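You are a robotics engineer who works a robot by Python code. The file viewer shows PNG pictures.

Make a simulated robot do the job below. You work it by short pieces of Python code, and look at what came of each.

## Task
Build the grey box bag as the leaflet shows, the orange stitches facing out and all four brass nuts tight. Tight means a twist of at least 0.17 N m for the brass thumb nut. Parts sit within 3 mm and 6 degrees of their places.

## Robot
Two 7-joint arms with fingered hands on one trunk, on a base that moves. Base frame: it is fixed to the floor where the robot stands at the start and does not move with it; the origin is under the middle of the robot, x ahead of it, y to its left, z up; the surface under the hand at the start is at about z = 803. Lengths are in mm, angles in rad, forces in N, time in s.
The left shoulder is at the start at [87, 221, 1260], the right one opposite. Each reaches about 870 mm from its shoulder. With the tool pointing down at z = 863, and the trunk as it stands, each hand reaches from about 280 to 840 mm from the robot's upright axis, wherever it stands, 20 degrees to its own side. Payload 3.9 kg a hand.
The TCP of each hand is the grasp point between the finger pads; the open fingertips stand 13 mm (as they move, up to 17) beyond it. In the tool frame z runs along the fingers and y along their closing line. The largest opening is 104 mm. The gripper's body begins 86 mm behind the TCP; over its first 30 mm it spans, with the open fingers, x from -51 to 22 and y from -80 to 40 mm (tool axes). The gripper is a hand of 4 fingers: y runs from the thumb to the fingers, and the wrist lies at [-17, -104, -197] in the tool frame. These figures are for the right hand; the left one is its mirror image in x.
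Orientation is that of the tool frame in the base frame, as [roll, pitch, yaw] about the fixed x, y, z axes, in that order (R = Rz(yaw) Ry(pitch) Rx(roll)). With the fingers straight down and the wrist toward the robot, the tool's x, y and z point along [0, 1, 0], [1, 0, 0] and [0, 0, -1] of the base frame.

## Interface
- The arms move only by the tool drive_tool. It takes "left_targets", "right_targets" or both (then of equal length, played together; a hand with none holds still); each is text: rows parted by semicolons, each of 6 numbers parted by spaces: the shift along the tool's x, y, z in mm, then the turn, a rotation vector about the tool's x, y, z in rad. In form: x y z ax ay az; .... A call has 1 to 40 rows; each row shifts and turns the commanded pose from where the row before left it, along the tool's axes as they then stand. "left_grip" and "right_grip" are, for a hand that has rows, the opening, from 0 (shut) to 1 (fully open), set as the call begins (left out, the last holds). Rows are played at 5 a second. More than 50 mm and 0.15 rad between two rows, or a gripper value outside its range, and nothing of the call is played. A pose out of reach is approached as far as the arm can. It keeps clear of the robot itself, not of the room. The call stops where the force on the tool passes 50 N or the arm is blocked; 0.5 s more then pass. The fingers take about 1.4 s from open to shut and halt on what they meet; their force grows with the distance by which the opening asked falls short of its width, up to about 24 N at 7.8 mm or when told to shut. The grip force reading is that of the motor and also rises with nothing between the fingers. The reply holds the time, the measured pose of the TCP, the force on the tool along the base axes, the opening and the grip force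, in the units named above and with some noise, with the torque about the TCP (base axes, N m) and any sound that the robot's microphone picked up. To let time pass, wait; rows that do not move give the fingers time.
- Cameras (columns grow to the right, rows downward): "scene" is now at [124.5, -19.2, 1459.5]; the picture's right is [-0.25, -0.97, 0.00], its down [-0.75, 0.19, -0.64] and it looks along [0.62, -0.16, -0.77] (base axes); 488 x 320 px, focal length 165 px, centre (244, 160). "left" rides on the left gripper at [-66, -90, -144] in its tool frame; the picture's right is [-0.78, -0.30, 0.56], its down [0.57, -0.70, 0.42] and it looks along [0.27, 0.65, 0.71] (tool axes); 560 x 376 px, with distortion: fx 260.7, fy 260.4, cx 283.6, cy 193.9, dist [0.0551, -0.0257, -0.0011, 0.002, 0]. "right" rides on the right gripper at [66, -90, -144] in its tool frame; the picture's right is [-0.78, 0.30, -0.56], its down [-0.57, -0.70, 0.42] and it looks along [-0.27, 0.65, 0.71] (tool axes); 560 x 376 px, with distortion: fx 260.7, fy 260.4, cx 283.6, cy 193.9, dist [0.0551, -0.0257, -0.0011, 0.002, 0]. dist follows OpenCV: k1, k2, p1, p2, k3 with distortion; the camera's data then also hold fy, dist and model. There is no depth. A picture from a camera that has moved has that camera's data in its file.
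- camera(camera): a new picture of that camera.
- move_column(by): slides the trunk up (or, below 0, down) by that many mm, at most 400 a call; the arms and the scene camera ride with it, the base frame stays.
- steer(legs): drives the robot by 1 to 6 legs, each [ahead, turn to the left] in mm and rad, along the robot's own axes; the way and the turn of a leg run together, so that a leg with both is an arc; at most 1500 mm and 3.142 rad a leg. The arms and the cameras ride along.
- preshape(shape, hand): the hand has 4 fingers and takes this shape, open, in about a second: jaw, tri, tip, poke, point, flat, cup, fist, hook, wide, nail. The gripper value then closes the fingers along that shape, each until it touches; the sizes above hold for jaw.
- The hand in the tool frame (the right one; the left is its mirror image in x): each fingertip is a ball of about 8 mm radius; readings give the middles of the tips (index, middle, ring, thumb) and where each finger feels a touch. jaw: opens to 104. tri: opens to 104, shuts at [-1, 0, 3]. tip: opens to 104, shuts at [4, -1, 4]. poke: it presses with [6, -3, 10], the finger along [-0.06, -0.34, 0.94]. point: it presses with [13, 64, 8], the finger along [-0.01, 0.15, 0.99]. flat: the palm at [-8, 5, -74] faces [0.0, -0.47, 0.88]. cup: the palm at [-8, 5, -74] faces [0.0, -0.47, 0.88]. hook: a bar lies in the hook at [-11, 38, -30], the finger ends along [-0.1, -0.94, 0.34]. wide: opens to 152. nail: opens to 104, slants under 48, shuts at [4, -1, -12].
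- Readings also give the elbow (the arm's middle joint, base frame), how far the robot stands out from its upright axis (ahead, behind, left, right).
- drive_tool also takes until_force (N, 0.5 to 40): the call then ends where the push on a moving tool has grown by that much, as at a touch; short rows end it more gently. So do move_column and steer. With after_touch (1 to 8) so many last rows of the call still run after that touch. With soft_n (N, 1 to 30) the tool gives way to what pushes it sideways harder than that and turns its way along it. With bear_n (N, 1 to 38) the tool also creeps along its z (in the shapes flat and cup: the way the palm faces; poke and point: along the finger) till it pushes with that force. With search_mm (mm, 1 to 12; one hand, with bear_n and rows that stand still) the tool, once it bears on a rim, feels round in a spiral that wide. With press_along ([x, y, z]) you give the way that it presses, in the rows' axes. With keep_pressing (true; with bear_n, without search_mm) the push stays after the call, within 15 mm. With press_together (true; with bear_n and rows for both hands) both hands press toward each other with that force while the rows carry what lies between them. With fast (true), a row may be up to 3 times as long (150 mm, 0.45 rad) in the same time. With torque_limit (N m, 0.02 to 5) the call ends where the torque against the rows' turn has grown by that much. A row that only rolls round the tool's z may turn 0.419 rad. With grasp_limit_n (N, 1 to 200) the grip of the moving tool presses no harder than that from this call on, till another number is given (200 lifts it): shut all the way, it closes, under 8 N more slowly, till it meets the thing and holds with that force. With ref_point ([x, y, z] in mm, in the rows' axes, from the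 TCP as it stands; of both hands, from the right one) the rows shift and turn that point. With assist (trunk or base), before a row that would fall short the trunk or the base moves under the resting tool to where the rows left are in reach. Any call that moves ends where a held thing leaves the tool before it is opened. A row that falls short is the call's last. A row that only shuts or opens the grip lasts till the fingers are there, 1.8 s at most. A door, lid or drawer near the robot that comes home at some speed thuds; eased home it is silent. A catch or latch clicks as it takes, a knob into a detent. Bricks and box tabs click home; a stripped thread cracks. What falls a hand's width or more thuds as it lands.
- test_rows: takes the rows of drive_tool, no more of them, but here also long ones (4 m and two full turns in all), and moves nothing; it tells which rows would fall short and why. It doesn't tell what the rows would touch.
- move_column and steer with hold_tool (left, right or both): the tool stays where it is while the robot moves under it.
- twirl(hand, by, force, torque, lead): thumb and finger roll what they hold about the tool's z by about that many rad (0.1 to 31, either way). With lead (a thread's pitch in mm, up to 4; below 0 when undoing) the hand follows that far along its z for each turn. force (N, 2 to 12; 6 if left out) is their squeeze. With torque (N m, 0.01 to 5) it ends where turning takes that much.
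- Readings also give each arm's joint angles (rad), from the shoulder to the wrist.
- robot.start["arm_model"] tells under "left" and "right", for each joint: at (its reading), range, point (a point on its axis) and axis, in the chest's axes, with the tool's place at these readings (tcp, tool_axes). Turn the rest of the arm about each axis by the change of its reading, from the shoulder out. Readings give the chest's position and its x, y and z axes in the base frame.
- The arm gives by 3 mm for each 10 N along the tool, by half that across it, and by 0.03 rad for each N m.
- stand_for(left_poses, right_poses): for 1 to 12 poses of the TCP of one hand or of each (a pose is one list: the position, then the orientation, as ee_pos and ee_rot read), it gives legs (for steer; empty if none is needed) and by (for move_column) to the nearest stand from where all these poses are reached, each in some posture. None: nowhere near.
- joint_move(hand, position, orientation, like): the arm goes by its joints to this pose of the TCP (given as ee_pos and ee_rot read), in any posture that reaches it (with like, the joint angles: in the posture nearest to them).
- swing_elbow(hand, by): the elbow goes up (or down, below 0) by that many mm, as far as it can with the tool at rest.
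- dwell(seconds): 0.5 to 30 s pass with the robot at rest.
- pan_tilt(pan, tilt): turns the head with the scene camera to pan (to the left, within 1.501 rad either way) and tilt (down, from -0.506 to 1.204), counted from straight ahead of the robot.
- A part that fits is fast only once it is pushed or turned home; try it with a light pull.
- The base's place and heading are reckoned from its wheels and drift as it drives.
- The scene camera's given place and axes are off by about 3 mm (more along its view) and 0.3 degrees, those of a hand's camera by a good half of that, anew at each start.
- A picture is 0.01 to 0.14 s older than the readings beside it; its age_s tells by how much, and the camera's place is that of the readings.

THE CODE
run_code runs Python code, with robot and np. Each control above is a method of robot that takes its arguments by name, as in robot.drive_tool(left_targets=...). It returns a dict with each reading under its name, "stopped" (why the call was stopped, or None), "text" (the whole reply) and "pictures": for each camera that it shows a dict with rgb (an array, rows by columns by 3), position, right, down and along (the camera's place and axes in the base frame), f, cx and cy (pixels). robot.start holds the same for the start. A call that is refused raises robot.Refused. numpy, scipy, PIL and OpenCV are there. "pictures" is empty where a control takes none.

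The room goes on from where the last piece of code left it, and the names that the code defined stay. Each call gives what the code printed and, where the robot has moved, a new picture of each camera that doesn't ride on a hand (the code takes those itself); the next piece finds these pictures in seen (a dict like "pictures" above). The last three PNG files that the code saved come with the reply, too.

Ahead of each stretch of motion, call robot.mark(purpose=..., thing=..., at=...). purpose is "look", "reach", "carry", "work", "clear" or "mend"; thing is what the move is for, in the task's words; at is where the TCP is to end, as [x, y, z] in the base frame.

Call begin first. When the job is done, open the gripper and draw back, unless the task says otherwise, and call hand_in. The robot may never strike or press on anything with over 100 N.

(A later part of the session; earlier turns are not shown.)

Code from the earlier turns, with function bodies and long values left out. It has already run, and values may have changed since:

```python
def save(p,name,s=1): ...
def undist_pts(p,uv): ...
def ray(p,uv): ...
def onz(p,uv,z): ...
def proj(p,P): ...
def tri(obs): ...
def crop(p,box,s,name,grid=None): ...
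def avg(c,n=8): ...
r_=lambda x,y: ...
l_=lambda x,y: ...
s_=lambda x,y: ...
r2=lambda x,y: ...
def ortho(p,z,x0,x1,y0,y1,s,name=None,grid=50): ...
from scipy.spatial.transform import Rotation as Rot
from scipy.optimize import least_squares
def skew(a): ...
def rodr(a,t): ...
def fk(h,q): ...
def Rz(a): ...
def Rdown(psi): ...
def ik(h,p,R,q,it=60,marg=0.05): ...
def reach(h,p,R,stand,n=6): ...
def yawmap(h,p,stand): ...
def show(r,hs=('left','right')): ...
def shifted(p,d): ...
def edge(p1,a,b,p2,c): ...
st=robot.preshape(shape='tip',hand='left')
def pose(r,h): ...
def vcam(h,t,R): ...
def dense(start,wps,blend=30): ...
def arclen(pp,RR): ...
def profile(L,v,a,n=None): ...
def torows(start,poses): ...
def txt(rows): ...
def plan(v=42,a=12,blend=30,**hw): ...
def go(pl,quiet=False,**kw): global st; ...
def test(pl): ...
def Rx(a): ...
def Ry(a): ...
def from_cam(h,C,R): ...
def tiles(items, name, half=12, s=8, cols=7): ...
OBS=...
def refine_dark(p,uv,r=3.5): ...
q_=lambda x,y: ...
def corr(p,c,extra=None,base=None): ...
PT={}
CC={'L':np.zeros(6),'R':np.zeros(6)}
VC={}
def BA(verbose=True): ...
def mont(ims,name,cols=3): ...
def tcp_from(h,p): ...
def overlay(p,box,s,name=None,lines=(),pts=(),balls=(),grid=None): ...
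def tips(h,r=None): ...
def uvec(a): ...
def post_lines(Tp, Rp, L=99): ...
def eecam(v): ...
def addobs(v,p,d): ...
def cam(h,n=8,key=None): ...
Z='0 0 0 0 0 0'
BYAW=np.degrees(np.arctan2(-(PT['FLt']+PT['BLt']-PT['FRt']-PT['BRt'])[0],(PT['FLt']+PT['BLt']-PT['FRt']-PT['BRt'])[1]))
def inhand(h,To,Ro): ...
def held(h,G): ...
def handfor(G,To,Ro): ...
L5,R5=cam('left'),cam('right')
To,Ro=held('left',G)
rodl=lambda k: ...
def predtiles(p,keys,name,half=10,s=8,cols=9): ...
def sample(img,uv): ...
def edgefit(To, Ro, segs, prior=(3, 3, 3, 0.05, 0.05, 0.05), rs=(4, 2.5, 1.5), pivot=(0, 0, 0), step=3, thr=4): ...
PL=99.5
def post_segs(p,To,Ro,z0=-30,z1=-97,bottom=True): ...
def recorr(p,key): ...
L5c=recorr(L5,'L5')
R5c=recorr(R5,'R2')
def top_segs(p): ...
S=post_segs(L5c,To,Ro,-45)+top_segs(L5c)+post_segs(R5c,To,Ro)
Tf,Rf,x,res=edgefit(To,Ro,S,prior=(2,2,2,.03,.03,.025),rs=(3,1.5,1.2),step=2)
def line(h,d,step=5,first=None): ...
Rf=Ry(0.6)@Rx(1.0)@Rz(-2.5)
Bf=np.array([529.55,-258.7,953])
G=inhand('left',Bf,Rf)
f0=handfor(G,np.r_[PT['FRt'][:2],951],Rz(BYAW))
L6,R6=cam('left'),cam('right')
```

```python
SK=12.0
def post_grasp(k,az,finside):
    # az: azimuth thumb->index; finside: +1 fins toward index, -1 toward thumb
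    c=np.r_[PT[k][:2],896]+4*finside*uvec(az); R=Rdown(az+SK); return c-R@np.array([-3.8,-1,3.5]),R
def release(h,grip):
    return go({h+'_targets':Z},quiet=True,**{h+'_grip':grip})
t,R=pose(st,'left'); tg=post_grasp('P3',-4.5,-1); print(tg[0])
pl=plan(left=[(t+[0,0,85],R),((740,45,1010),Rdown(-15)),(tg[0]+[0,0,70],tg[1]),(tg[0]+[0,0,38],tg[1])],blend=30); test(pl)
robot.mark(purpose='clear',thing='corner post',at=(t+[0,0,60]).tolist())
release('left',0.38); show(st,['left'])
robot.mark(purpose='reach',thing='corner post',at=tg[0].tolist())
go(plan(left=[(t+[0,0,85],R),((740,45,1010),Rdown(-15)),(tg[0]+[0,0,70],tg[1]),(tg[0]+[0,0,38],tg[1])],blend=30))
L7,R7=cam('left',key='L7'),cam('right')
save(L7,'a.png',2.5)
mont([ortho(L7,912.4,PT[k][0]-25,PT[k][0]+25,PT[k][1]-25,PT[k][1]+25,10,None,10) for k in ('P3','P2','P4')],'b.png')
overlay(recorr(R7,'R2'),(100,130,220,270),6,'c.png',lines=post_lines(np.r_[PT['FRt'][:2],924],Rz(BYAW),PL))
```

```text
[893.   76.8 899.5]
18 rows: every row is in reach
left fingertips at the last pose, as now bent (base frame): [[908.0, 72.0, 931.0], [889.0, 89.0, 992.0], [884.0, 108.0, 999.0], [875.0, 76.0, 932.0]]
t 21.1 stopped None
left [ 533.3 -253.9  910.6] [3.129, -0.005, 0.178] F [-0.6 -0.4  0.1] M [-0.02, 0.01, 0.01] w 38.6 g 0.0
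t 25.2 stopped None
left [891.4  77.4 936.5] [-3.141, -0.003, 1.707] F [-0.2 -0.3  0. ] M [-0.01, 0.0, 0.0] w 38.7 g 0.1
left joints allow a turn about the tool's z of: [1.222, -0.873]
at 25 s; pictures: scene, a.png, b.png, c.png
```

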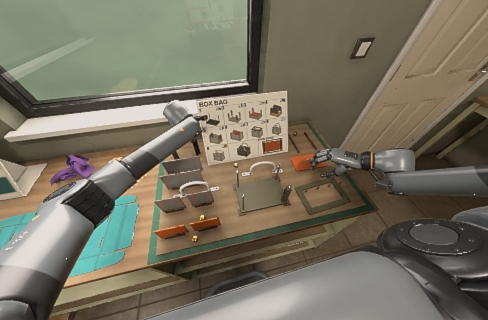

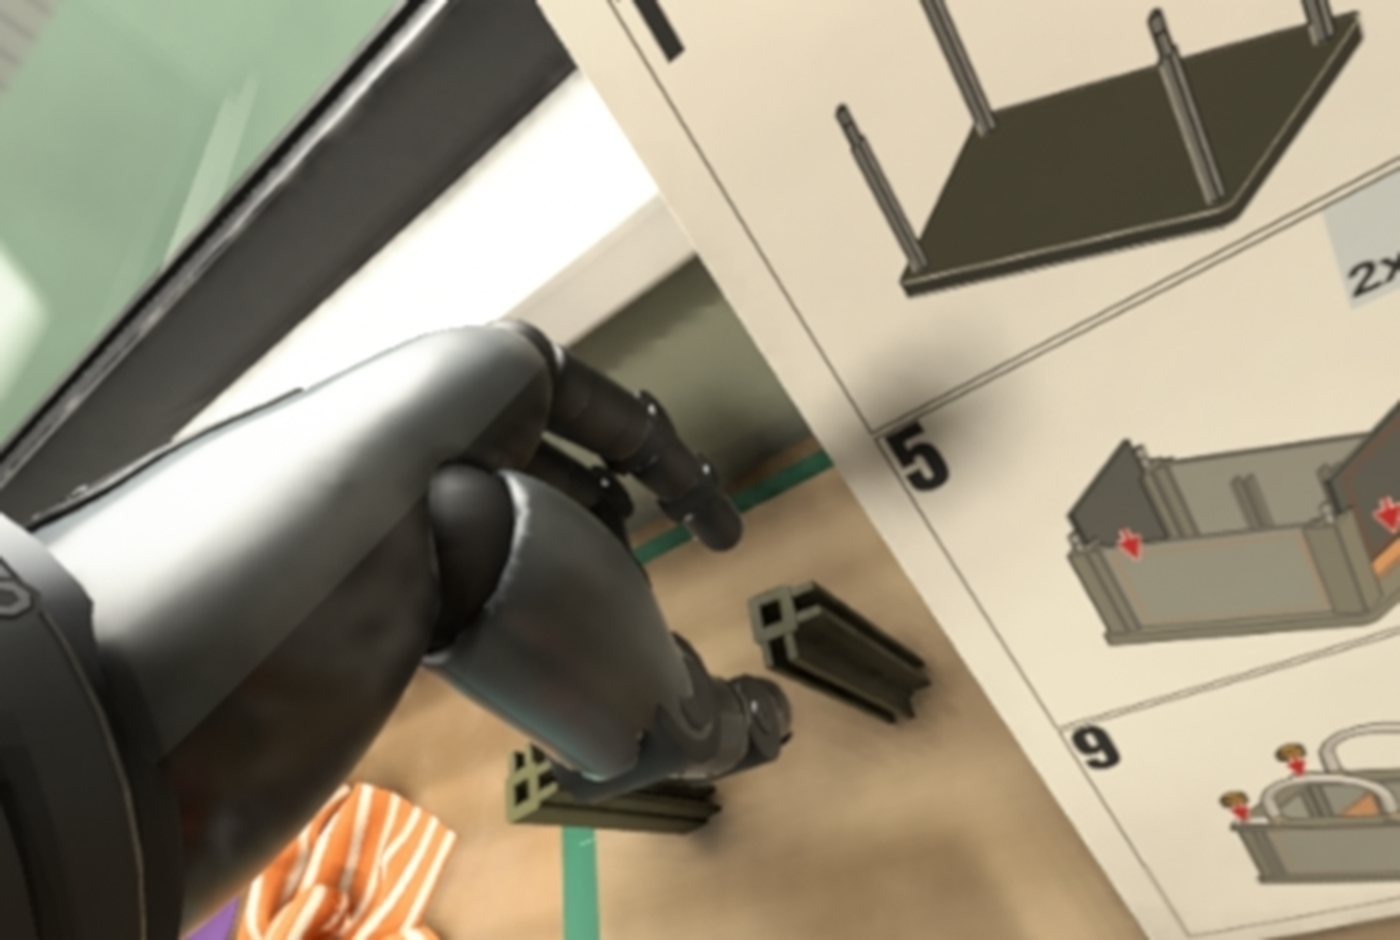

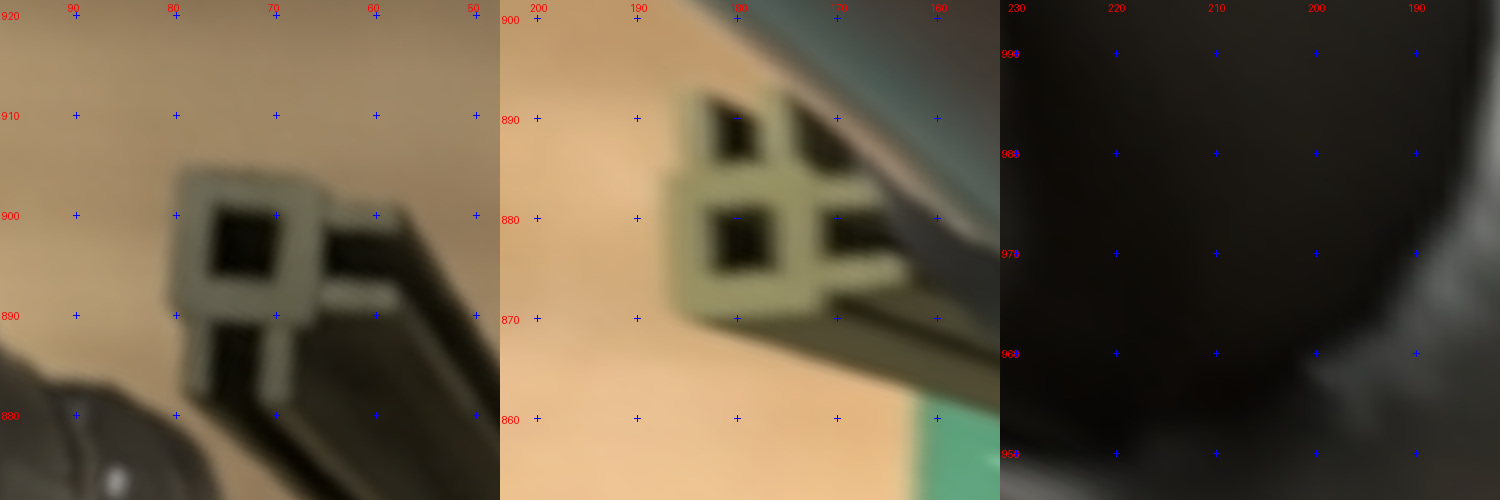

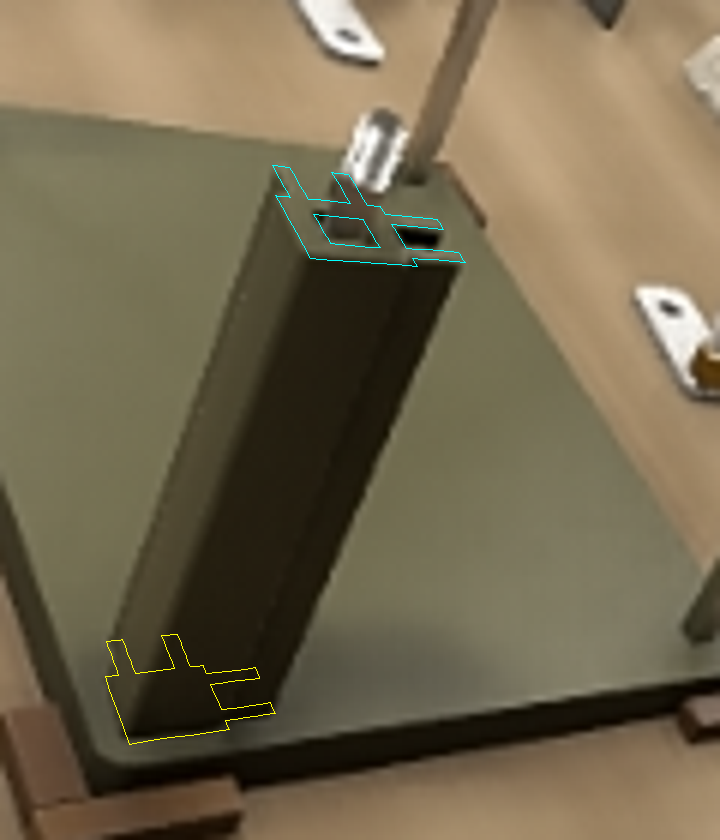

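```python
OBS['P3']['L7']=proj(L7,[897.2,73.1,912.4])[0]; OBS['P2']['L7']=proj(L7,[877.9,179.4,912.4])[0]
PT['P3']=np.array([897.2,73.1,912.4]); PT['P2']=np.array([877.7,179.3,912.4])
tg=post_grasp('P3',-4.5,-1)
robot.mark(purpose='reach',thing='corner post',at=tg[0].tolist())
go(plan(left=[(tg[0]+[0,0,26],tg[1]),tg],v=20,a=10,blend=5))
print(tips('left')[[0,3]])
go({'left_targets':Z},left_grip=0,grasp_limit_n=7)
L8=cam('left')
overlay(L8,(220,170,400,340),5,'a.png',lines=post_lines(PT['P3'],Rz(175.5),PL),balls=[(c,8) for c in tips('left')[[0,3]]])
```

```text
t 26.2 stopped None
left [893.4  77.6 899. ] [-3.138, 0.008, 1.697] F [-1.   0.5 -1.1] M [-0.01, -0.03, 0.03] w 38.7 g 0.0
left joints allow a turn about the tool's z of: [1.047, -0.698]
[[921.1  72.2 894.5]
 [865.   74.5 896. ]]
t 27.9 stopped None
left [893.6  77.4 899.4] [-3.138, 0.008, 1.697] F [-0.5 -0.1 -0.2] M [0.0, 0.0, 0.0] w 17.7 g 6.8
left joints allow a turn about the tool's z of: [1.047, -0.698]
left_mean force [0.14, -0.1, 0.04]
left_touch [[-6.0, 9.9, 2.6], None, None, [0.3, -13.3, 2.7]]
at 28 s; pictures: scene, a.png
```

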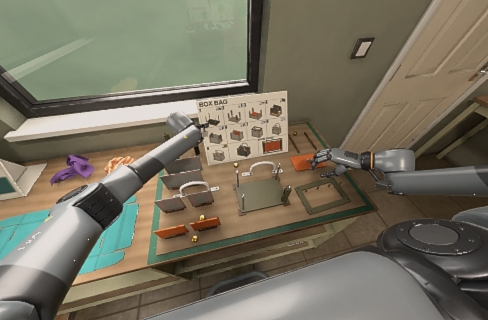

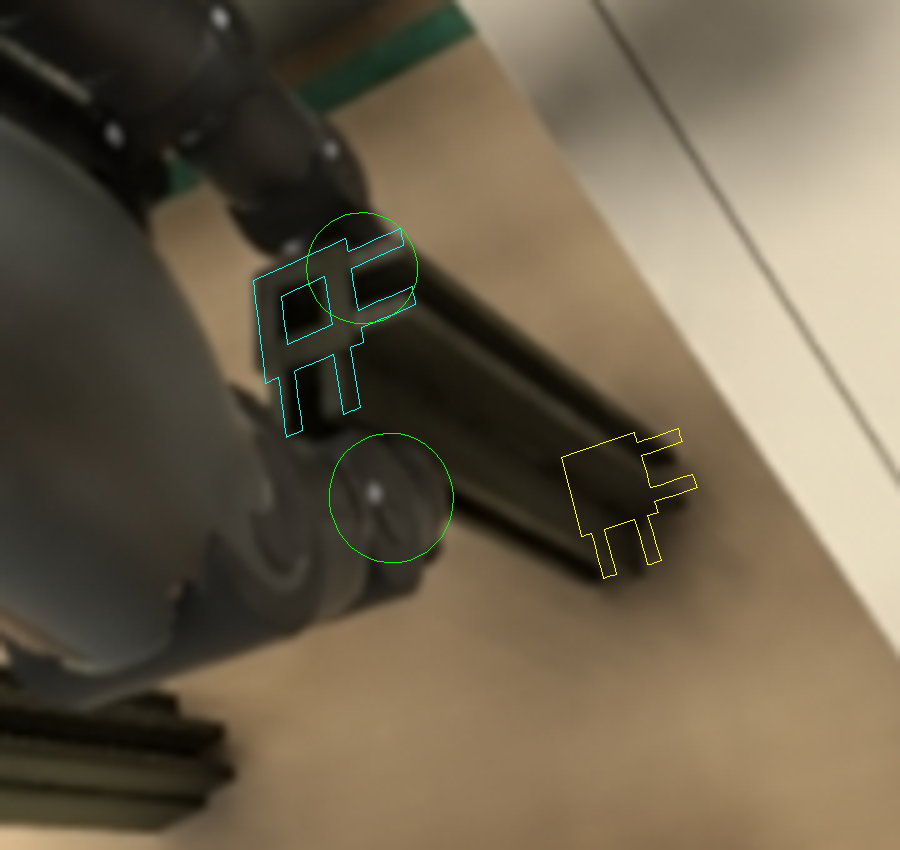

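```python
G=inhand('left',PT['P3'],Rz(175.5))
tg=handfor(G,np.r_[PT['BRt'][:2],943+11+PL],Rz(BYAW+90)); print(tg[0])
t,R=pose(st,'left')
pl=plan(left=[(t+[0,0,155],R),((760,10,1060),Rdown(-25)),(tg[0]+[0,0,14],tg[1]),tg],blend=35,v=40,a=10); test(pl)
robot.mark(purpose='carry',thing='corner post',at=tg[0].tolist())
go(pl,grasp_limit_n=14)
L9,R9=cam('left',key='L9'),recorr(cam('right'),'R2')
To,Ro=held('left',G)
mont([overlay(L9,(240,190,400,340),5.5,lines=post_lines(To,Ro,PL)+[rodl('BR')]),overlay(R9,(220,60,330,210),5.5,lines=post_lines(To,Ro,PL)+[rodl('BR')])],'a.png',2)
predtiles(L9,['FRt','BRf','BRt','FLf','FLt','BLf','BLt','frBL','frFL','frFR','h2L','h2R'],'b.png')
save(L9,'c.png',2)
```

```text
[ 639.  -259.4 1040.5]
20 rows: every row is in reach
left fingertips at the last pose, as now bent (base frame): [[634.0, -277.0, 1035.0], [649.0, -256.0, 1090.0], [667.0, -249.0, 1099.0], [637.0, -243.0, 1036.0]]
t 32.4 stopped None
left [ 636.6 -259.5 1040.2] [-3.135, 0.002, 0.18] F [-1.6  1.2 -0.3] M [-0.01, -0.02, -0.01] w 17.1 g 13.9
left joints allow a turn about the tool's z of: [0.873, -1.571]
left_touch [[-7.3, 9.7, 3.8], None, None, [-1.6, -12.4, 3.3]]
at 32 s; pictures: scene, a.png, b.png, c.png
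```

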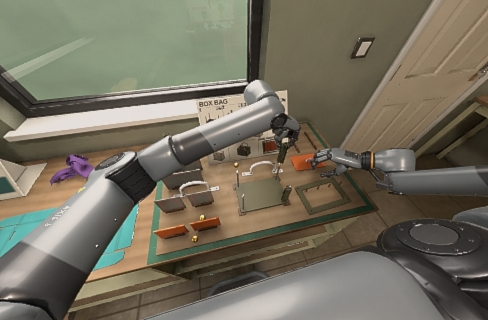

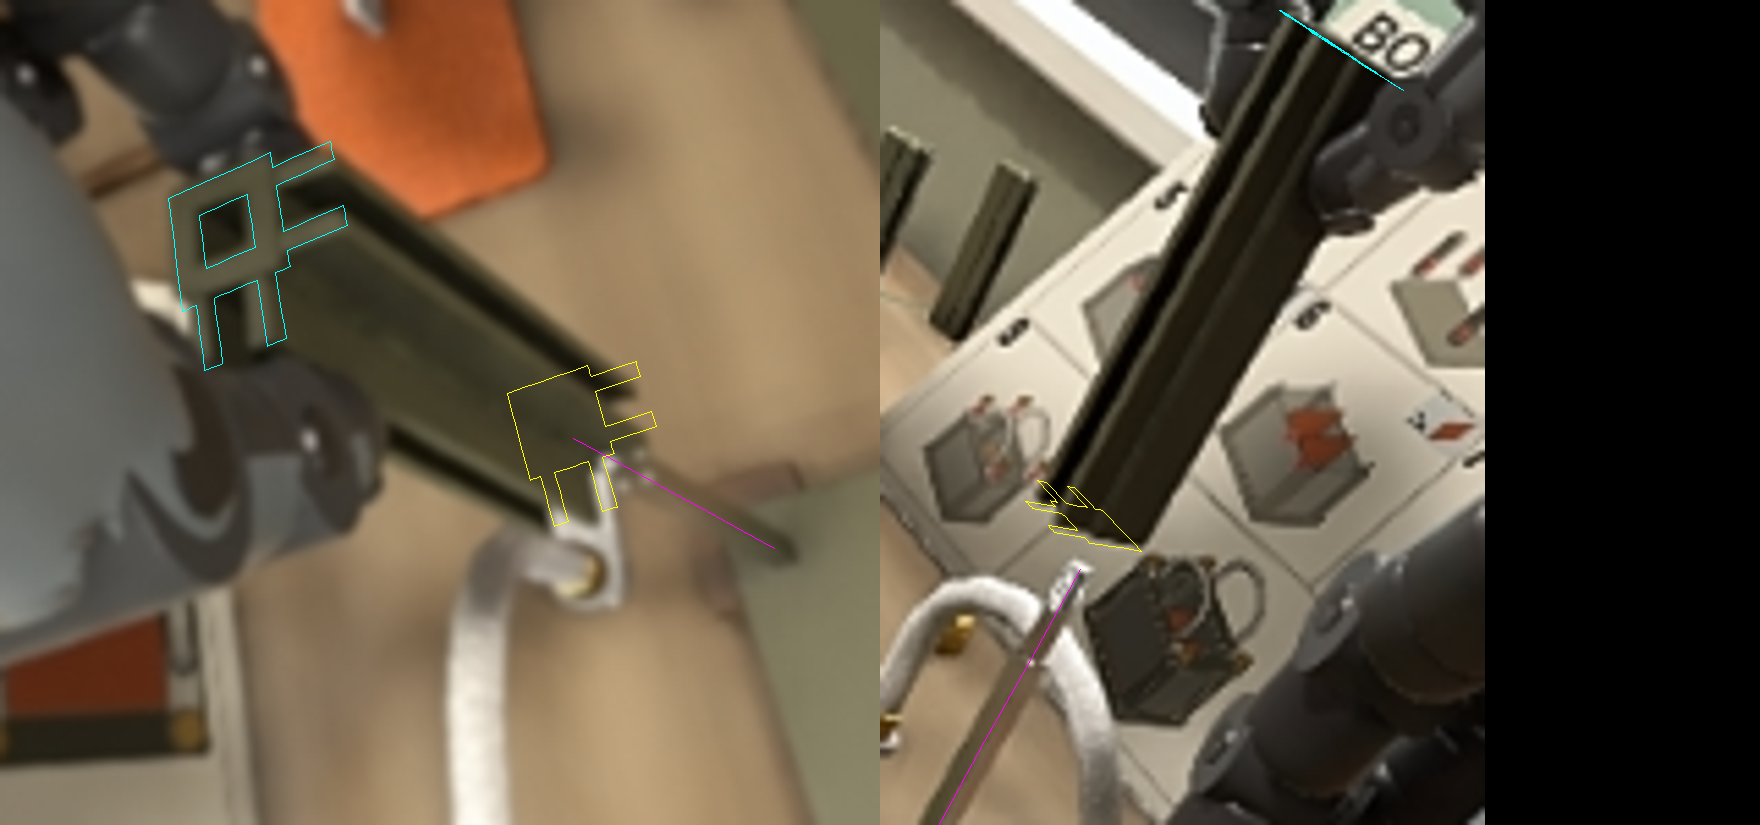

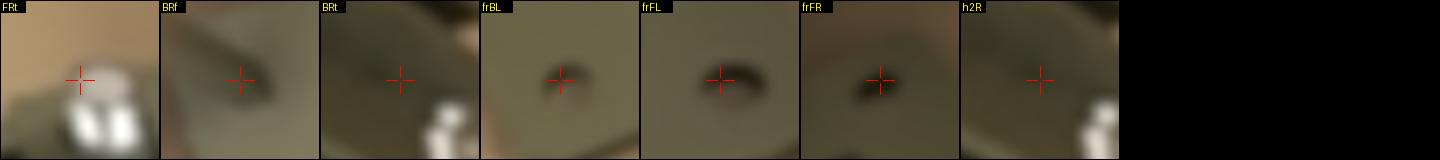

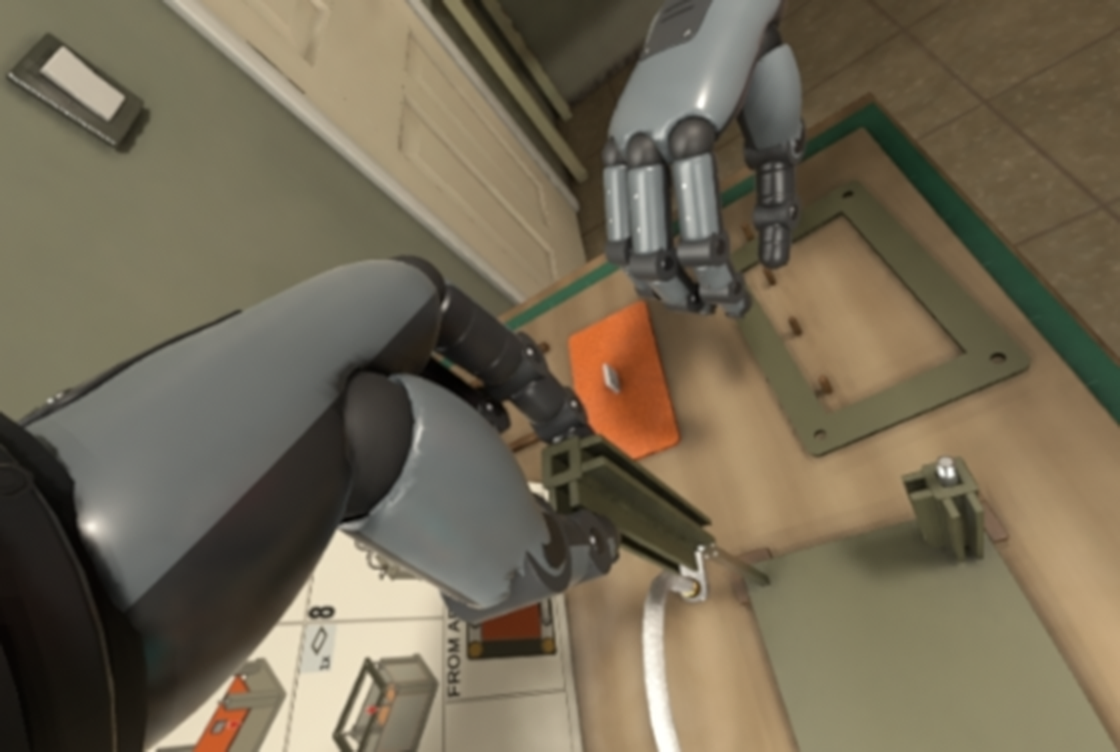

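```python
def locate(p,obs,sig=(1.5,.002)):
    ks=list(obs); P=np.array([PT[k] for k in ks]); U=np.array([obs[k] for k in ks]); s=np.array([sig[0]]*3+[sig[1]]*3)
    f=lambda x:np.r_[((proj(corr(p,np.zeros(6),x),P)-U)/.4).ravel(),x/s]
    x=least_squares(f,np.zeros(6),x_scale=s,loss='soft_l1',f_scale=2).x; q=corr(p,np.zeros(6),x)
    print('locate',x*[1,1,1,1e3,1e3,1e3],np.linalg.norm(proj(q,P)-U,axis=1)); return q
def offs(p,d): return {k:proj(p,PT[k])[0]+np.array(o)/8 for k,o in d.items()}
print(tcp_from('left',avg('left',1))[0])
o=offs(L9,{'FRt':(22,4),'BRf':(11,4),'frBL':(7,5),'frFL':(13,8)})
L9c=locate(L9,o)
def fit_post(Lc,Rc,To,Ro,k,boxL=(255,200,395,310),extra=()):
    S=post_segs(Lc,To,Ro,-50)+top_segs(Lc)+post_segs(Rc,To,Ro,-35)+list(extra)
    Tf,Rf,x,res=edgefit(To,Ro,S,prior=(2,2,2,.03,.03,.008),rs=(4,2.5,1.3),step=2); print(x*[1,1,1,57.3,57.3,57.3],res)
    B=Tf+Rf@[0,0,-PL]
    print('bottom-rod',B-PT[k+'t'],'tilt',np.degrees(Rf[:2,2]),'yaw',Rot.from_matrix(Rf).as_euler('xyz',degrees=True)[2])
    u=proj(Rc,B)[0].astype(int)
    mont([overlay(Lc,boxL,6,lines=post_lines(Tf,Rf,PL)+[rodl(k)]),overlay(Rc,(u[0]-35,u[1]-80,u[0]+55,u[1]+30),6,lines=post_lines(Tf,Rf,PL)+[rodl(k)])],'a.png',2)
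    return B,Rf
ex=[(L9c,[15.5,-5.5,-PL],[15.5,-3,-PL]),(L9c,[3,15.5,-PL],[5.5,15.5,-PL]),(R9,[-7.5,-6,-PL],[-7.5,6,-PL])]
Bf,Rf=fit_post(L9c,R9,To+[1.5,0,0],Ro,'BR')
```

```text
[ 638.9 -261.5 1039.5]
locate [ 1.4 -0.7  0.6 -1.   0.9  0. ] [0.3 0.2 0.4 0.4]
[ 0.2 -0.8  1.3  1.5 -0.4 -1.9] [(13, -0.23), (7, 1.05), (4, -0.22), (4, 0.17), (4, 0.56), (4, 0.09), (4, 0.11), (4, -0.9), (4, -0.67), (4, 0.16), (28, -0.24), (27, 0.14), (4, 0.94)]
bottom-rod [ 0.7  2.  11.9] tilt [-0.8 -1.7] yaw 86.69006175847296
at 32 s; pictures: a.png
```

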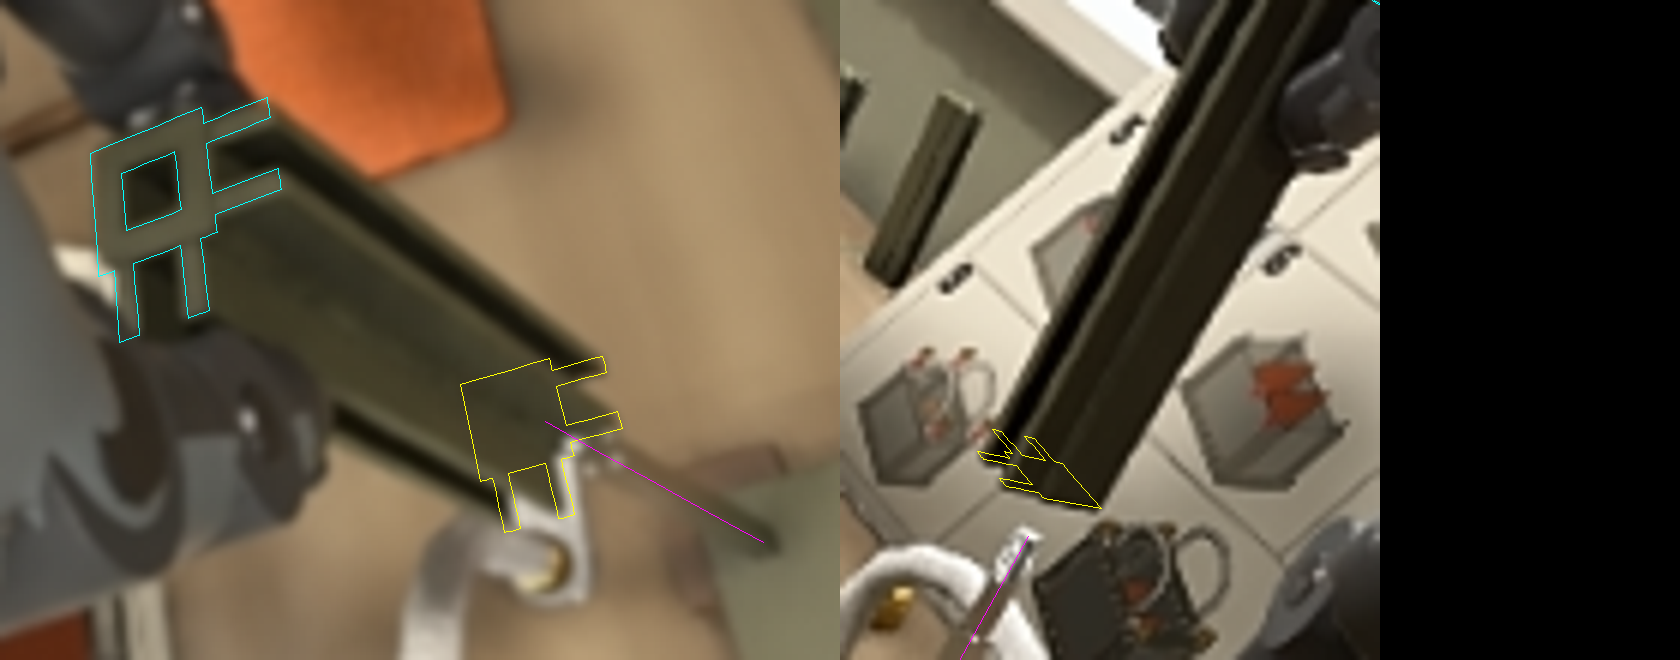

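```python
def insert_post(k,yaw,Bf,Rf,gain=0.8):
    global G
    G=inhand('left',Bf,Rf)
    Rt=Rot.from_matrix(Rz(yaw)@Rf.T).as_rotvec()*gain
    f0=handfor(G,np.r_[PT[k+'t'][:2],Bf[2]-3],Rot.from_rotvec(Rt).as_matrix()@Rf)
    dz=Bf[2]-3-822
    robot.mark(purpose='carry',thing='corner post',at=(f0[0]-[0,0,dz-2]).tolist())
    go(line('left',[0,0,-dz],5,f0),until_force=4)
    print('bottom',held('left',G)[0])
insert_post('BR',BYAW+90,Bf+[0.2,0,-0.7],Rf)
L10,R10=cam('left'),recorr(cam('right'),'R2')
mont([overlay(L10,(220,150,420,340),4),overlay(R10,(170,90,330,280),4)],'a.png',2)
```

```text
t 38.5 stopped stopped in row 27 (left hand): the force on the tool changed by as much as was asked; the commanded pose now lies on the row's line, as far along as the tool got
left [ 638.8 -258.5  910.8] [3.127, 0.02, 0.196] F [ 1.  -1.7  0.9] M [-0.02, 0.03, 0.02] w 16.9 g 14.2
left joints allow a turn about the tool's z of: [0.698, -1.396]
stopped in row 27 (left hand): the force on the tool changed by as much as was asked; the commanded pose now lies on the row's line, as far along as the tool got
left_touch [[-6.8, 9.2, 3.9], None, None, [-0.8, -13.4, 2.3]]
bottom [ 636.8 -262.4  825. ]
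at 38 s; pictures: scene, a.png
```

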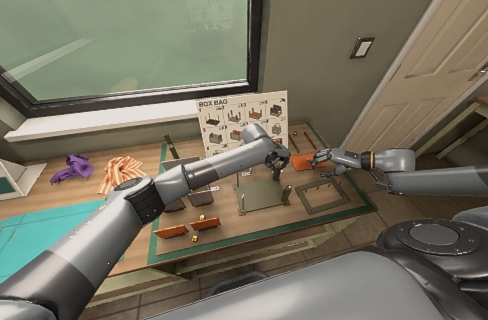

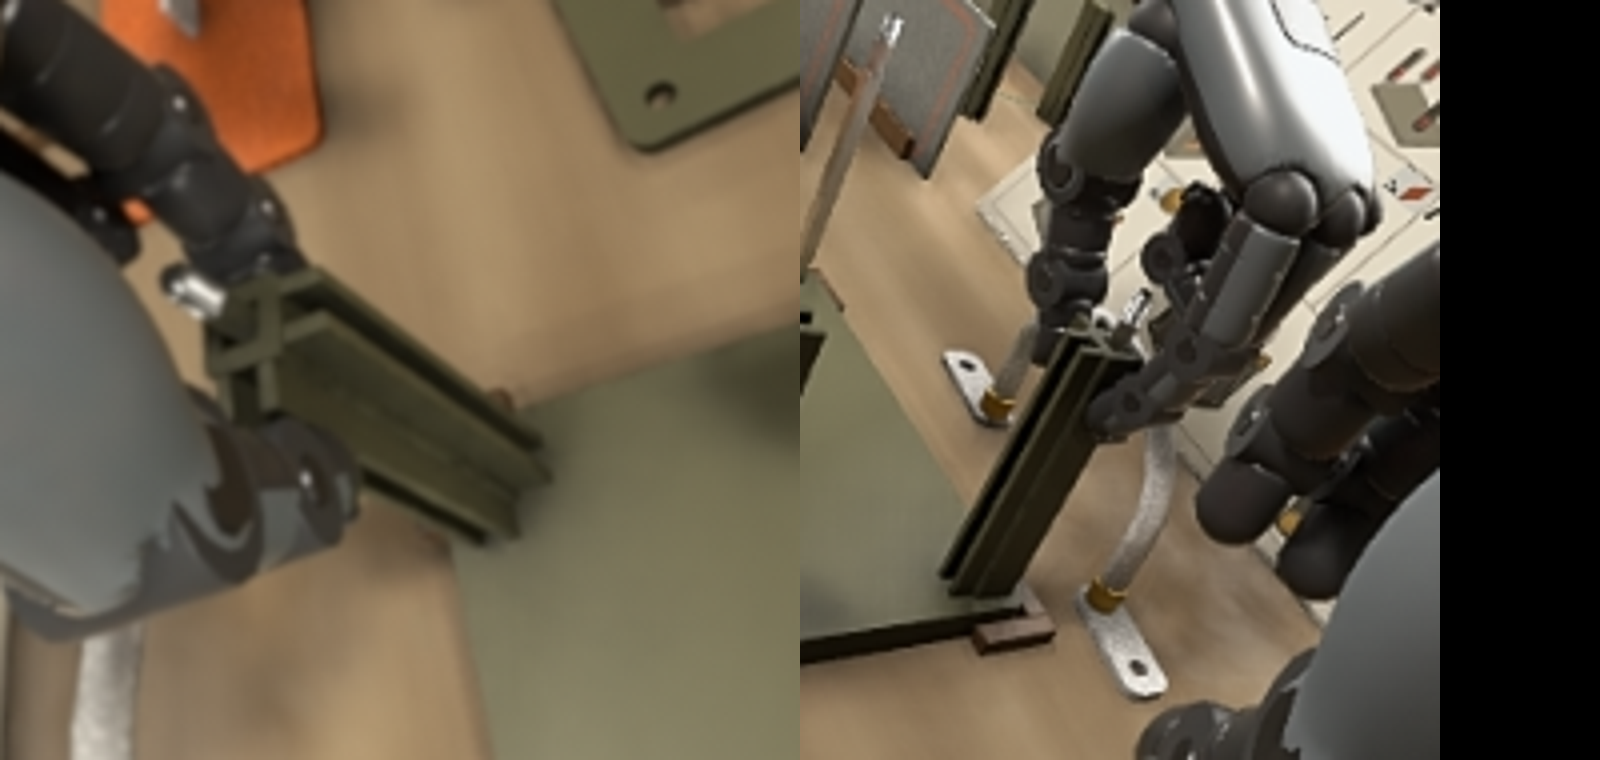

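```python
def settle(pl,n=2): return {k:v+('; '+Z)*n for k,v in pl.items()}
t,R=pose(st,'left'); tg=post_grasp('P2',4,1); print(tg[0])
W=[(t+[0,0,85],R),((760,40,1005),Rdown(-20)),(tg[0]+[0,0,70],tg[1]),(tg[0]+[0,0,34],tg[1])]
test(plan(left=W+[tg]))
robot.mark(purpose='clear',thing='corner post',at=(t+[0,0,60]).tolist())
release('left',0.38)
robot.mark(purpose='reach',thing='corner post',at=tg[0].tolist())
go(settle(plan(left=W,blend=30)))
L11,R11=cam('left',key='L11'),recorr(cam('right'),'R2')
print(tcp_from('left',avg('left',1))[0])
save(L11,'a.png',2)
mont([ortho(L11,912.4,PT[k][0]-25,PT[k][0]+25,PT[k][1]-25,PT[k][1]+25,10,None,10) for k in ('P2','P4')]+[overlay(R11,(190,150,280,260),5,lines=post_lines(np.r_[PT['BRt'][:2],924],Rz(BYAW+90),PL))],'b.png')
```

```text
[881.6 183.5 899.5]
19 rows: every row is in reach
left fingertips at the last pose, as now bent (base frame): [[897.0, 178.0, 895.0], [876.0, 192.0, 955.0], [869.0, 210.0, 963.0], [864.0, 177.0, 895.0]]
t 44.3 stopped None
left [881.9 181.5 932.8] [-3.137, 0.002, 1.851] F [ 0.2 -0.8 -0.4] M [0.01, -0.01, -0.05] w 38.5 g 0.1
left joints allow a turn about the tool's z of: [1.396, -1.047]
left_mean force [0.72, -0.17, -0.52]
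[881.7 181.  934.2]
at 44 s; pictures: scene, a.png, b.png
```

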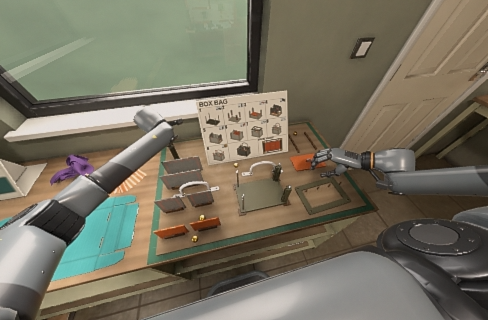

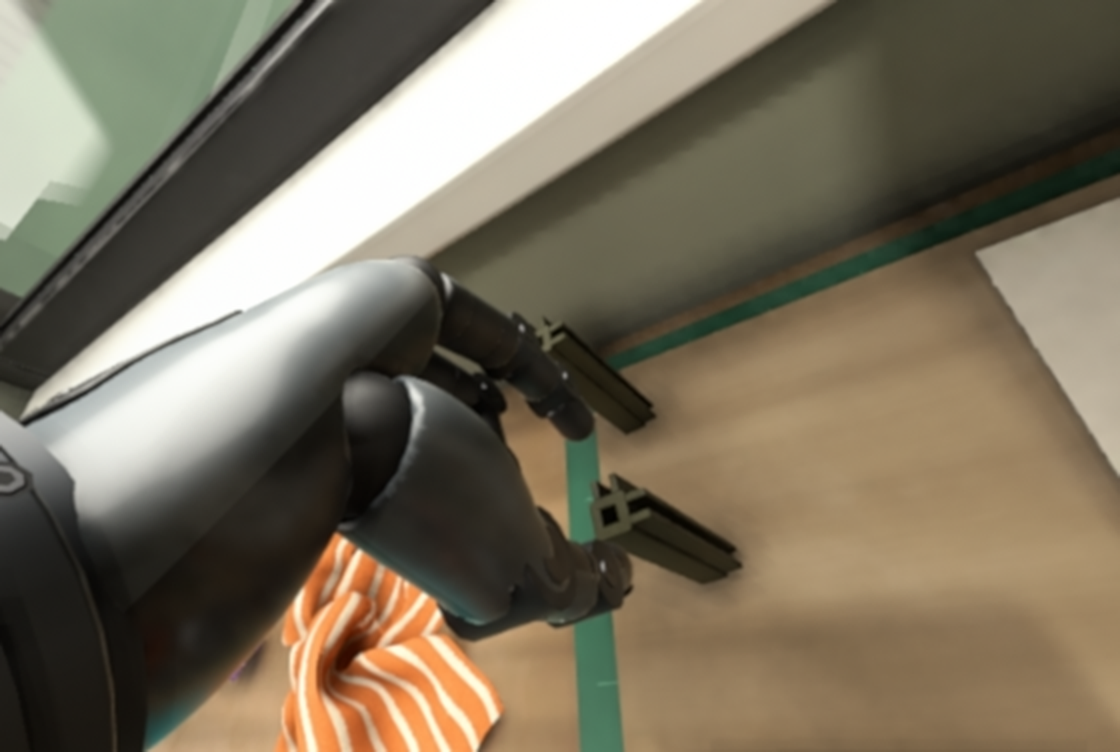

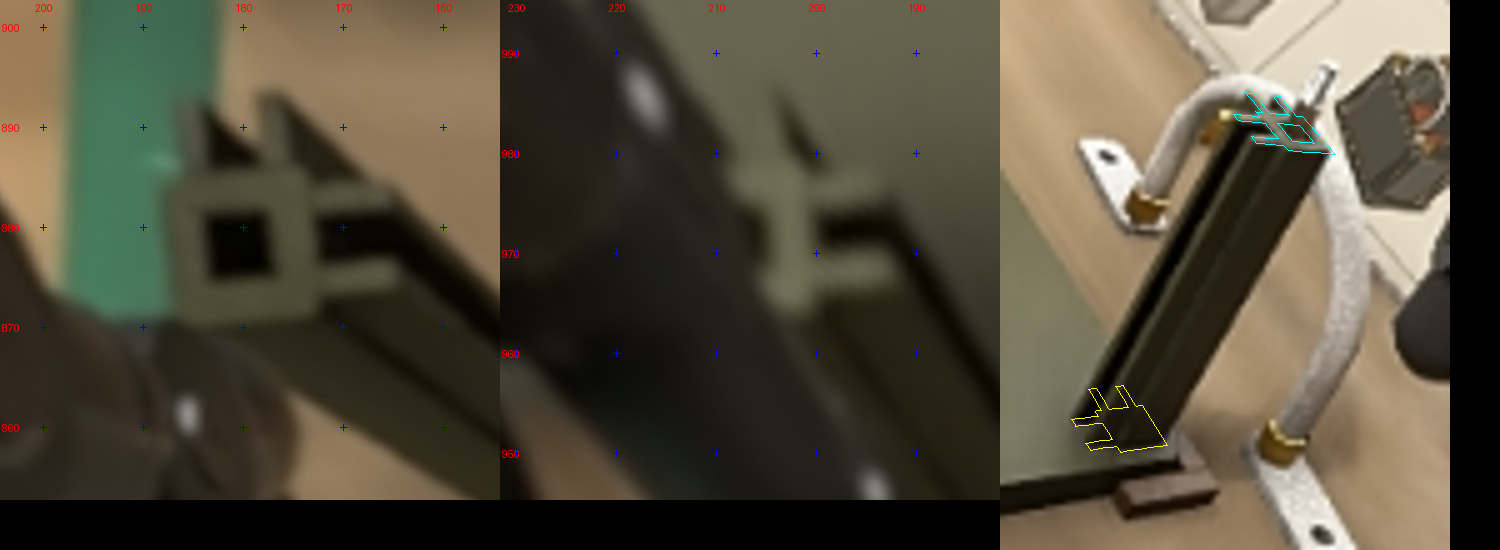

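```python
PT['P2']=np.array([878.1,180.2,912.4]); PT['P4']=np.array([971.8,207.8,912.4])
tg=post_grasp('P2',4.5,1)
robot.mark(purpose='reach',thing='corner post',at=tg[0].tolist())
go(plan(left=[(tg[0]+[0,0,25],tg[1]),tg],v=20,a=10,blend=5))
go({'left_targets':Z},left_grip=0,grasp_limit_n=7)
L12=cam('left')
overlay(L12,(220,170,400,340),5,'c.png',lines=post_lines(PT['P2'],Rz(-85.5),PL))
if 14<st['left_width']<24:
    G=inhand('left',PT['P2'],Rz(-85.5))
    tg=handfor(G,np.r_[PT['BLt'][:2],943+11+PL],Rz(BYAW+180)); print(tg[0])
    t,R=pose(st,'left')
    robot.mark(purpose='carry',thing='corner post',at=tg[0].tolist())
    go(settle(plan(left=[(t+[0,0,158],R),(tg[0]+[0,0,16],tg[1]),tg],blend=35,v=40,a=10)),grasp_limit_n=14)
    L13,R13=cam('left',key='L13'),recorr(cam('right'),'R2')
    To,Ro=held('left',G)
    mont([overlay(L13,(240,190,400,340),5.5,lines=post_lines(To,Ro,PL)+[rodl('BL')]),overlay(R13,(160,0,270,150),5.5,lines=post_lines(To,Ro,PL)+[rodl('BL')])],'a.png',2)
    predtiles(L13,['FRt','BRt','FLf','FLt','BLf','frBL','frFL','h2L','h2R','h1R'],'b.png')
```

```text
t 45.3 stopped None
left [879.9 183.3 899.3] [3.133, -0.002, 1.858] F [-0.4 -0.3  0.1] M [0.01, 0.02, 0.01] w 38.5 g 0.1
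left joints allow a turn about the tool's z of: [1.396, -0.873]
t 46.8 stopped None
left [880.  183.6 899.4] [3.133, -0.002, 1.858] F [ 0.6 -0.5  0.2] M [0.01, 0.0, -0.01] w 16.8 g 7.4
left joints allow a turn about the tool's z of: [1.396, -0.873]
left_mean force [-0.18, -0.13, -0.04]
left_touch [[-7.5, 10.8, 3.9], None, None, [-1.3, -11.9, 2.7]]
[ 643.4  -89.  1040.5]
t 51.6 stopped None
left [ 644.8  -87.8 1042.3] [3.128, 0.001, 0.181] F [ 0.  -0.1 -0.2] M [0.01, -0.03, -0.01] w 14.3 g 13.8
left joints allow a turn about the tool's z of: [2.967, -2.793]
left_mean force [0.14, 0.12, 0.1]
left_touch [[-6.7, 10.9, 3.0], None, None, [1.1, -10.0, 2.7]]
at 52 s; pictures: scene, c.png, a.png, b.png
```

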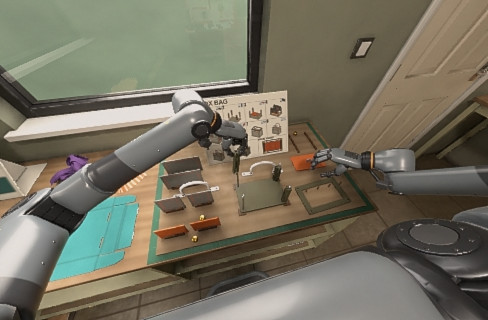

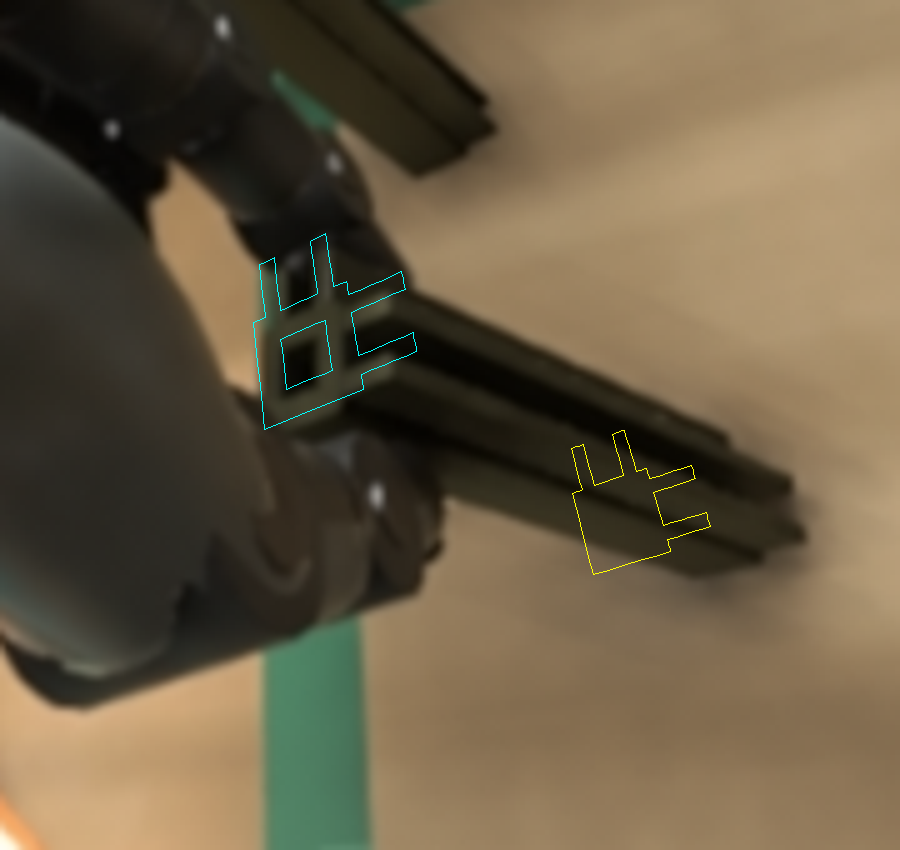

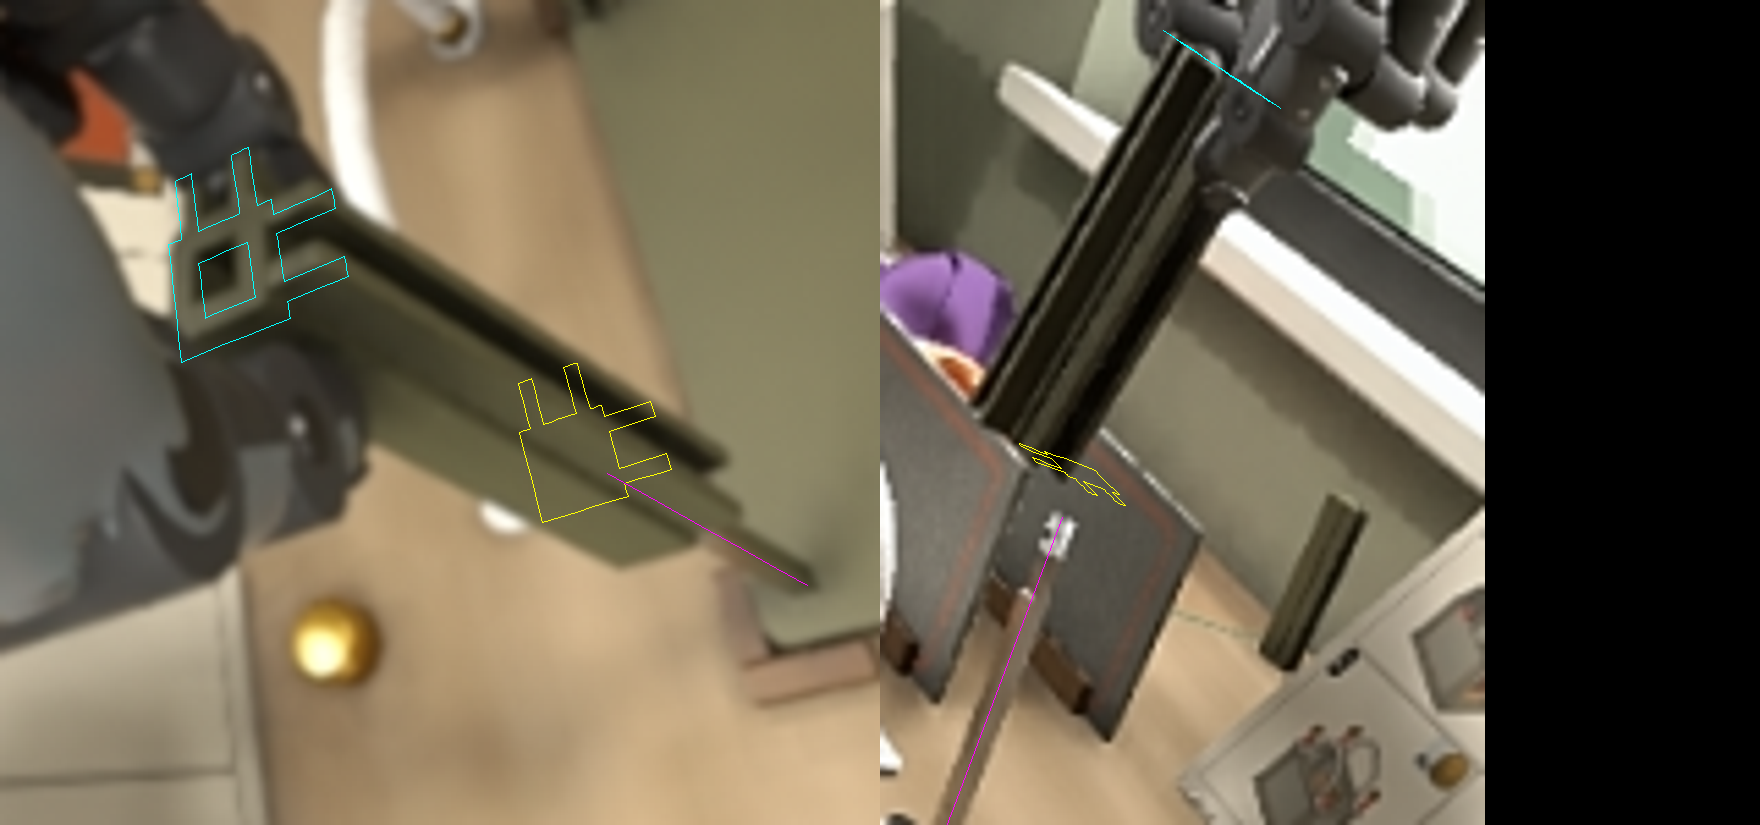

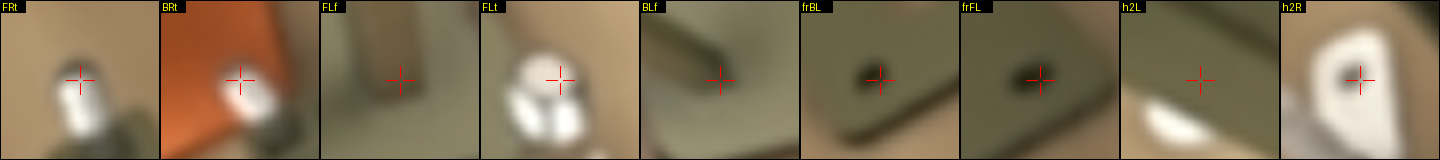

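```python
def ptfit(To,Ro,obs,prior=(5,5,5,.2,.2,.2),sig=.6):
    pr=np.array(prior,float)
    def f(x):
        R=Rot.from_rotvec(x[3:]).as_matrix()@Ro
        return np.r_[np.concatenate([(proj(p,To+x[:3]+R@np.array(P,float))[0]-uv)/sig for p,P,uv in obs]),x/pr]
    s=least_squares(f,np.zeros(6),x_scale=pr,loss='soft_l1',f_scale=2); x=s.x
    print('ptfit',x*[1,1,1,57.3,57.3,57.3],np.linalg.norm(f(x)[:-6].reshape(-1,2),axis=1)*sig)
    return To+x[:3],Rot.from_rotvec(x[3:]).as_matrix()@Ro
L13c=locate(L13,offs(L13,{'FRt':(-2,-3),'BRt':(-2,-2),'FLf':(-6,1),'FLt':(-14,-4),'BLf':(-8,-3),'frBL':(-7,-1),'frFL':(-8,0),'h2R':(-8,-1)}))
a=lambda x,y:(240+x/5.5,190+y/5.5); b=lambda x,y:(160+(x-880)/5.5,y/5.5)
ob=[(L13c,(0,0,0),a(222,266)),(L13c,(-7.5,-7.5,-PL),a(622,568)),(L13c,(7.5,-7.5,-PL),a(700,541)),(L13c,(15.5,-5.5,-PL),a(740,512)),(L13c,(15.5,3,-PL),a(725,465)),(L13c,(-7.5,-7.5,0),a(184,335)),(L13c,(7.5,-7.5,0),a(272,295)),(L13c,(15.5,5.5,0),a(314,182)),(R13,(15.5,-5.5,-PL),b(975,408)),(R13,(-5.5,15.5,-PL),b(1066,478))]
T1,R1_=ptfit(To,Ro,ob)
ex=[(L13c,[-6.5,-7.5,0],[6.5,-7.5,0]),(L13c,[15.5,5.5,-10],[15.5,5.5,-50]),(L13c,[15.5,3,-20],[15.5,3,-95])]
Bf,Rf=fit_post(L13c,R13,T1,R1_,'BL',extra=ex)
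```

```text
locate [-0.4  0.5 -0.5 -0.1  1.2  0.2] [0.6 0.4 0.5 0.4 0.1 0.3 0.3 0.4]
ptfit [ 0.9 -2.7 -2.2  7.6  6.2 -0.7] [0.4 1.9 0.3 0.9 1.3 2.3 0.3 1.9 1.  1.9]
[ 1.2 -0.2 -0.6 -0.1  1.5 -3.8] [(18, -0.29), (18, 0.21), (7, -0.41), (3, -0.53), (3, 0.04), (3, 0.45), (4, 0.04), (3, 0.8), (1, 0.35), (3, -0.34), (3, 0.73), (22, -0.34), (22, 0.3), (7, -0.19), (20, 0.15), (4, 1.71)]
bottom-rod [-9.  11.5 11.8] tilt [ 7.2 -7.6] yaw 174.24458978215625
at 52 s; pictures: a.png
```

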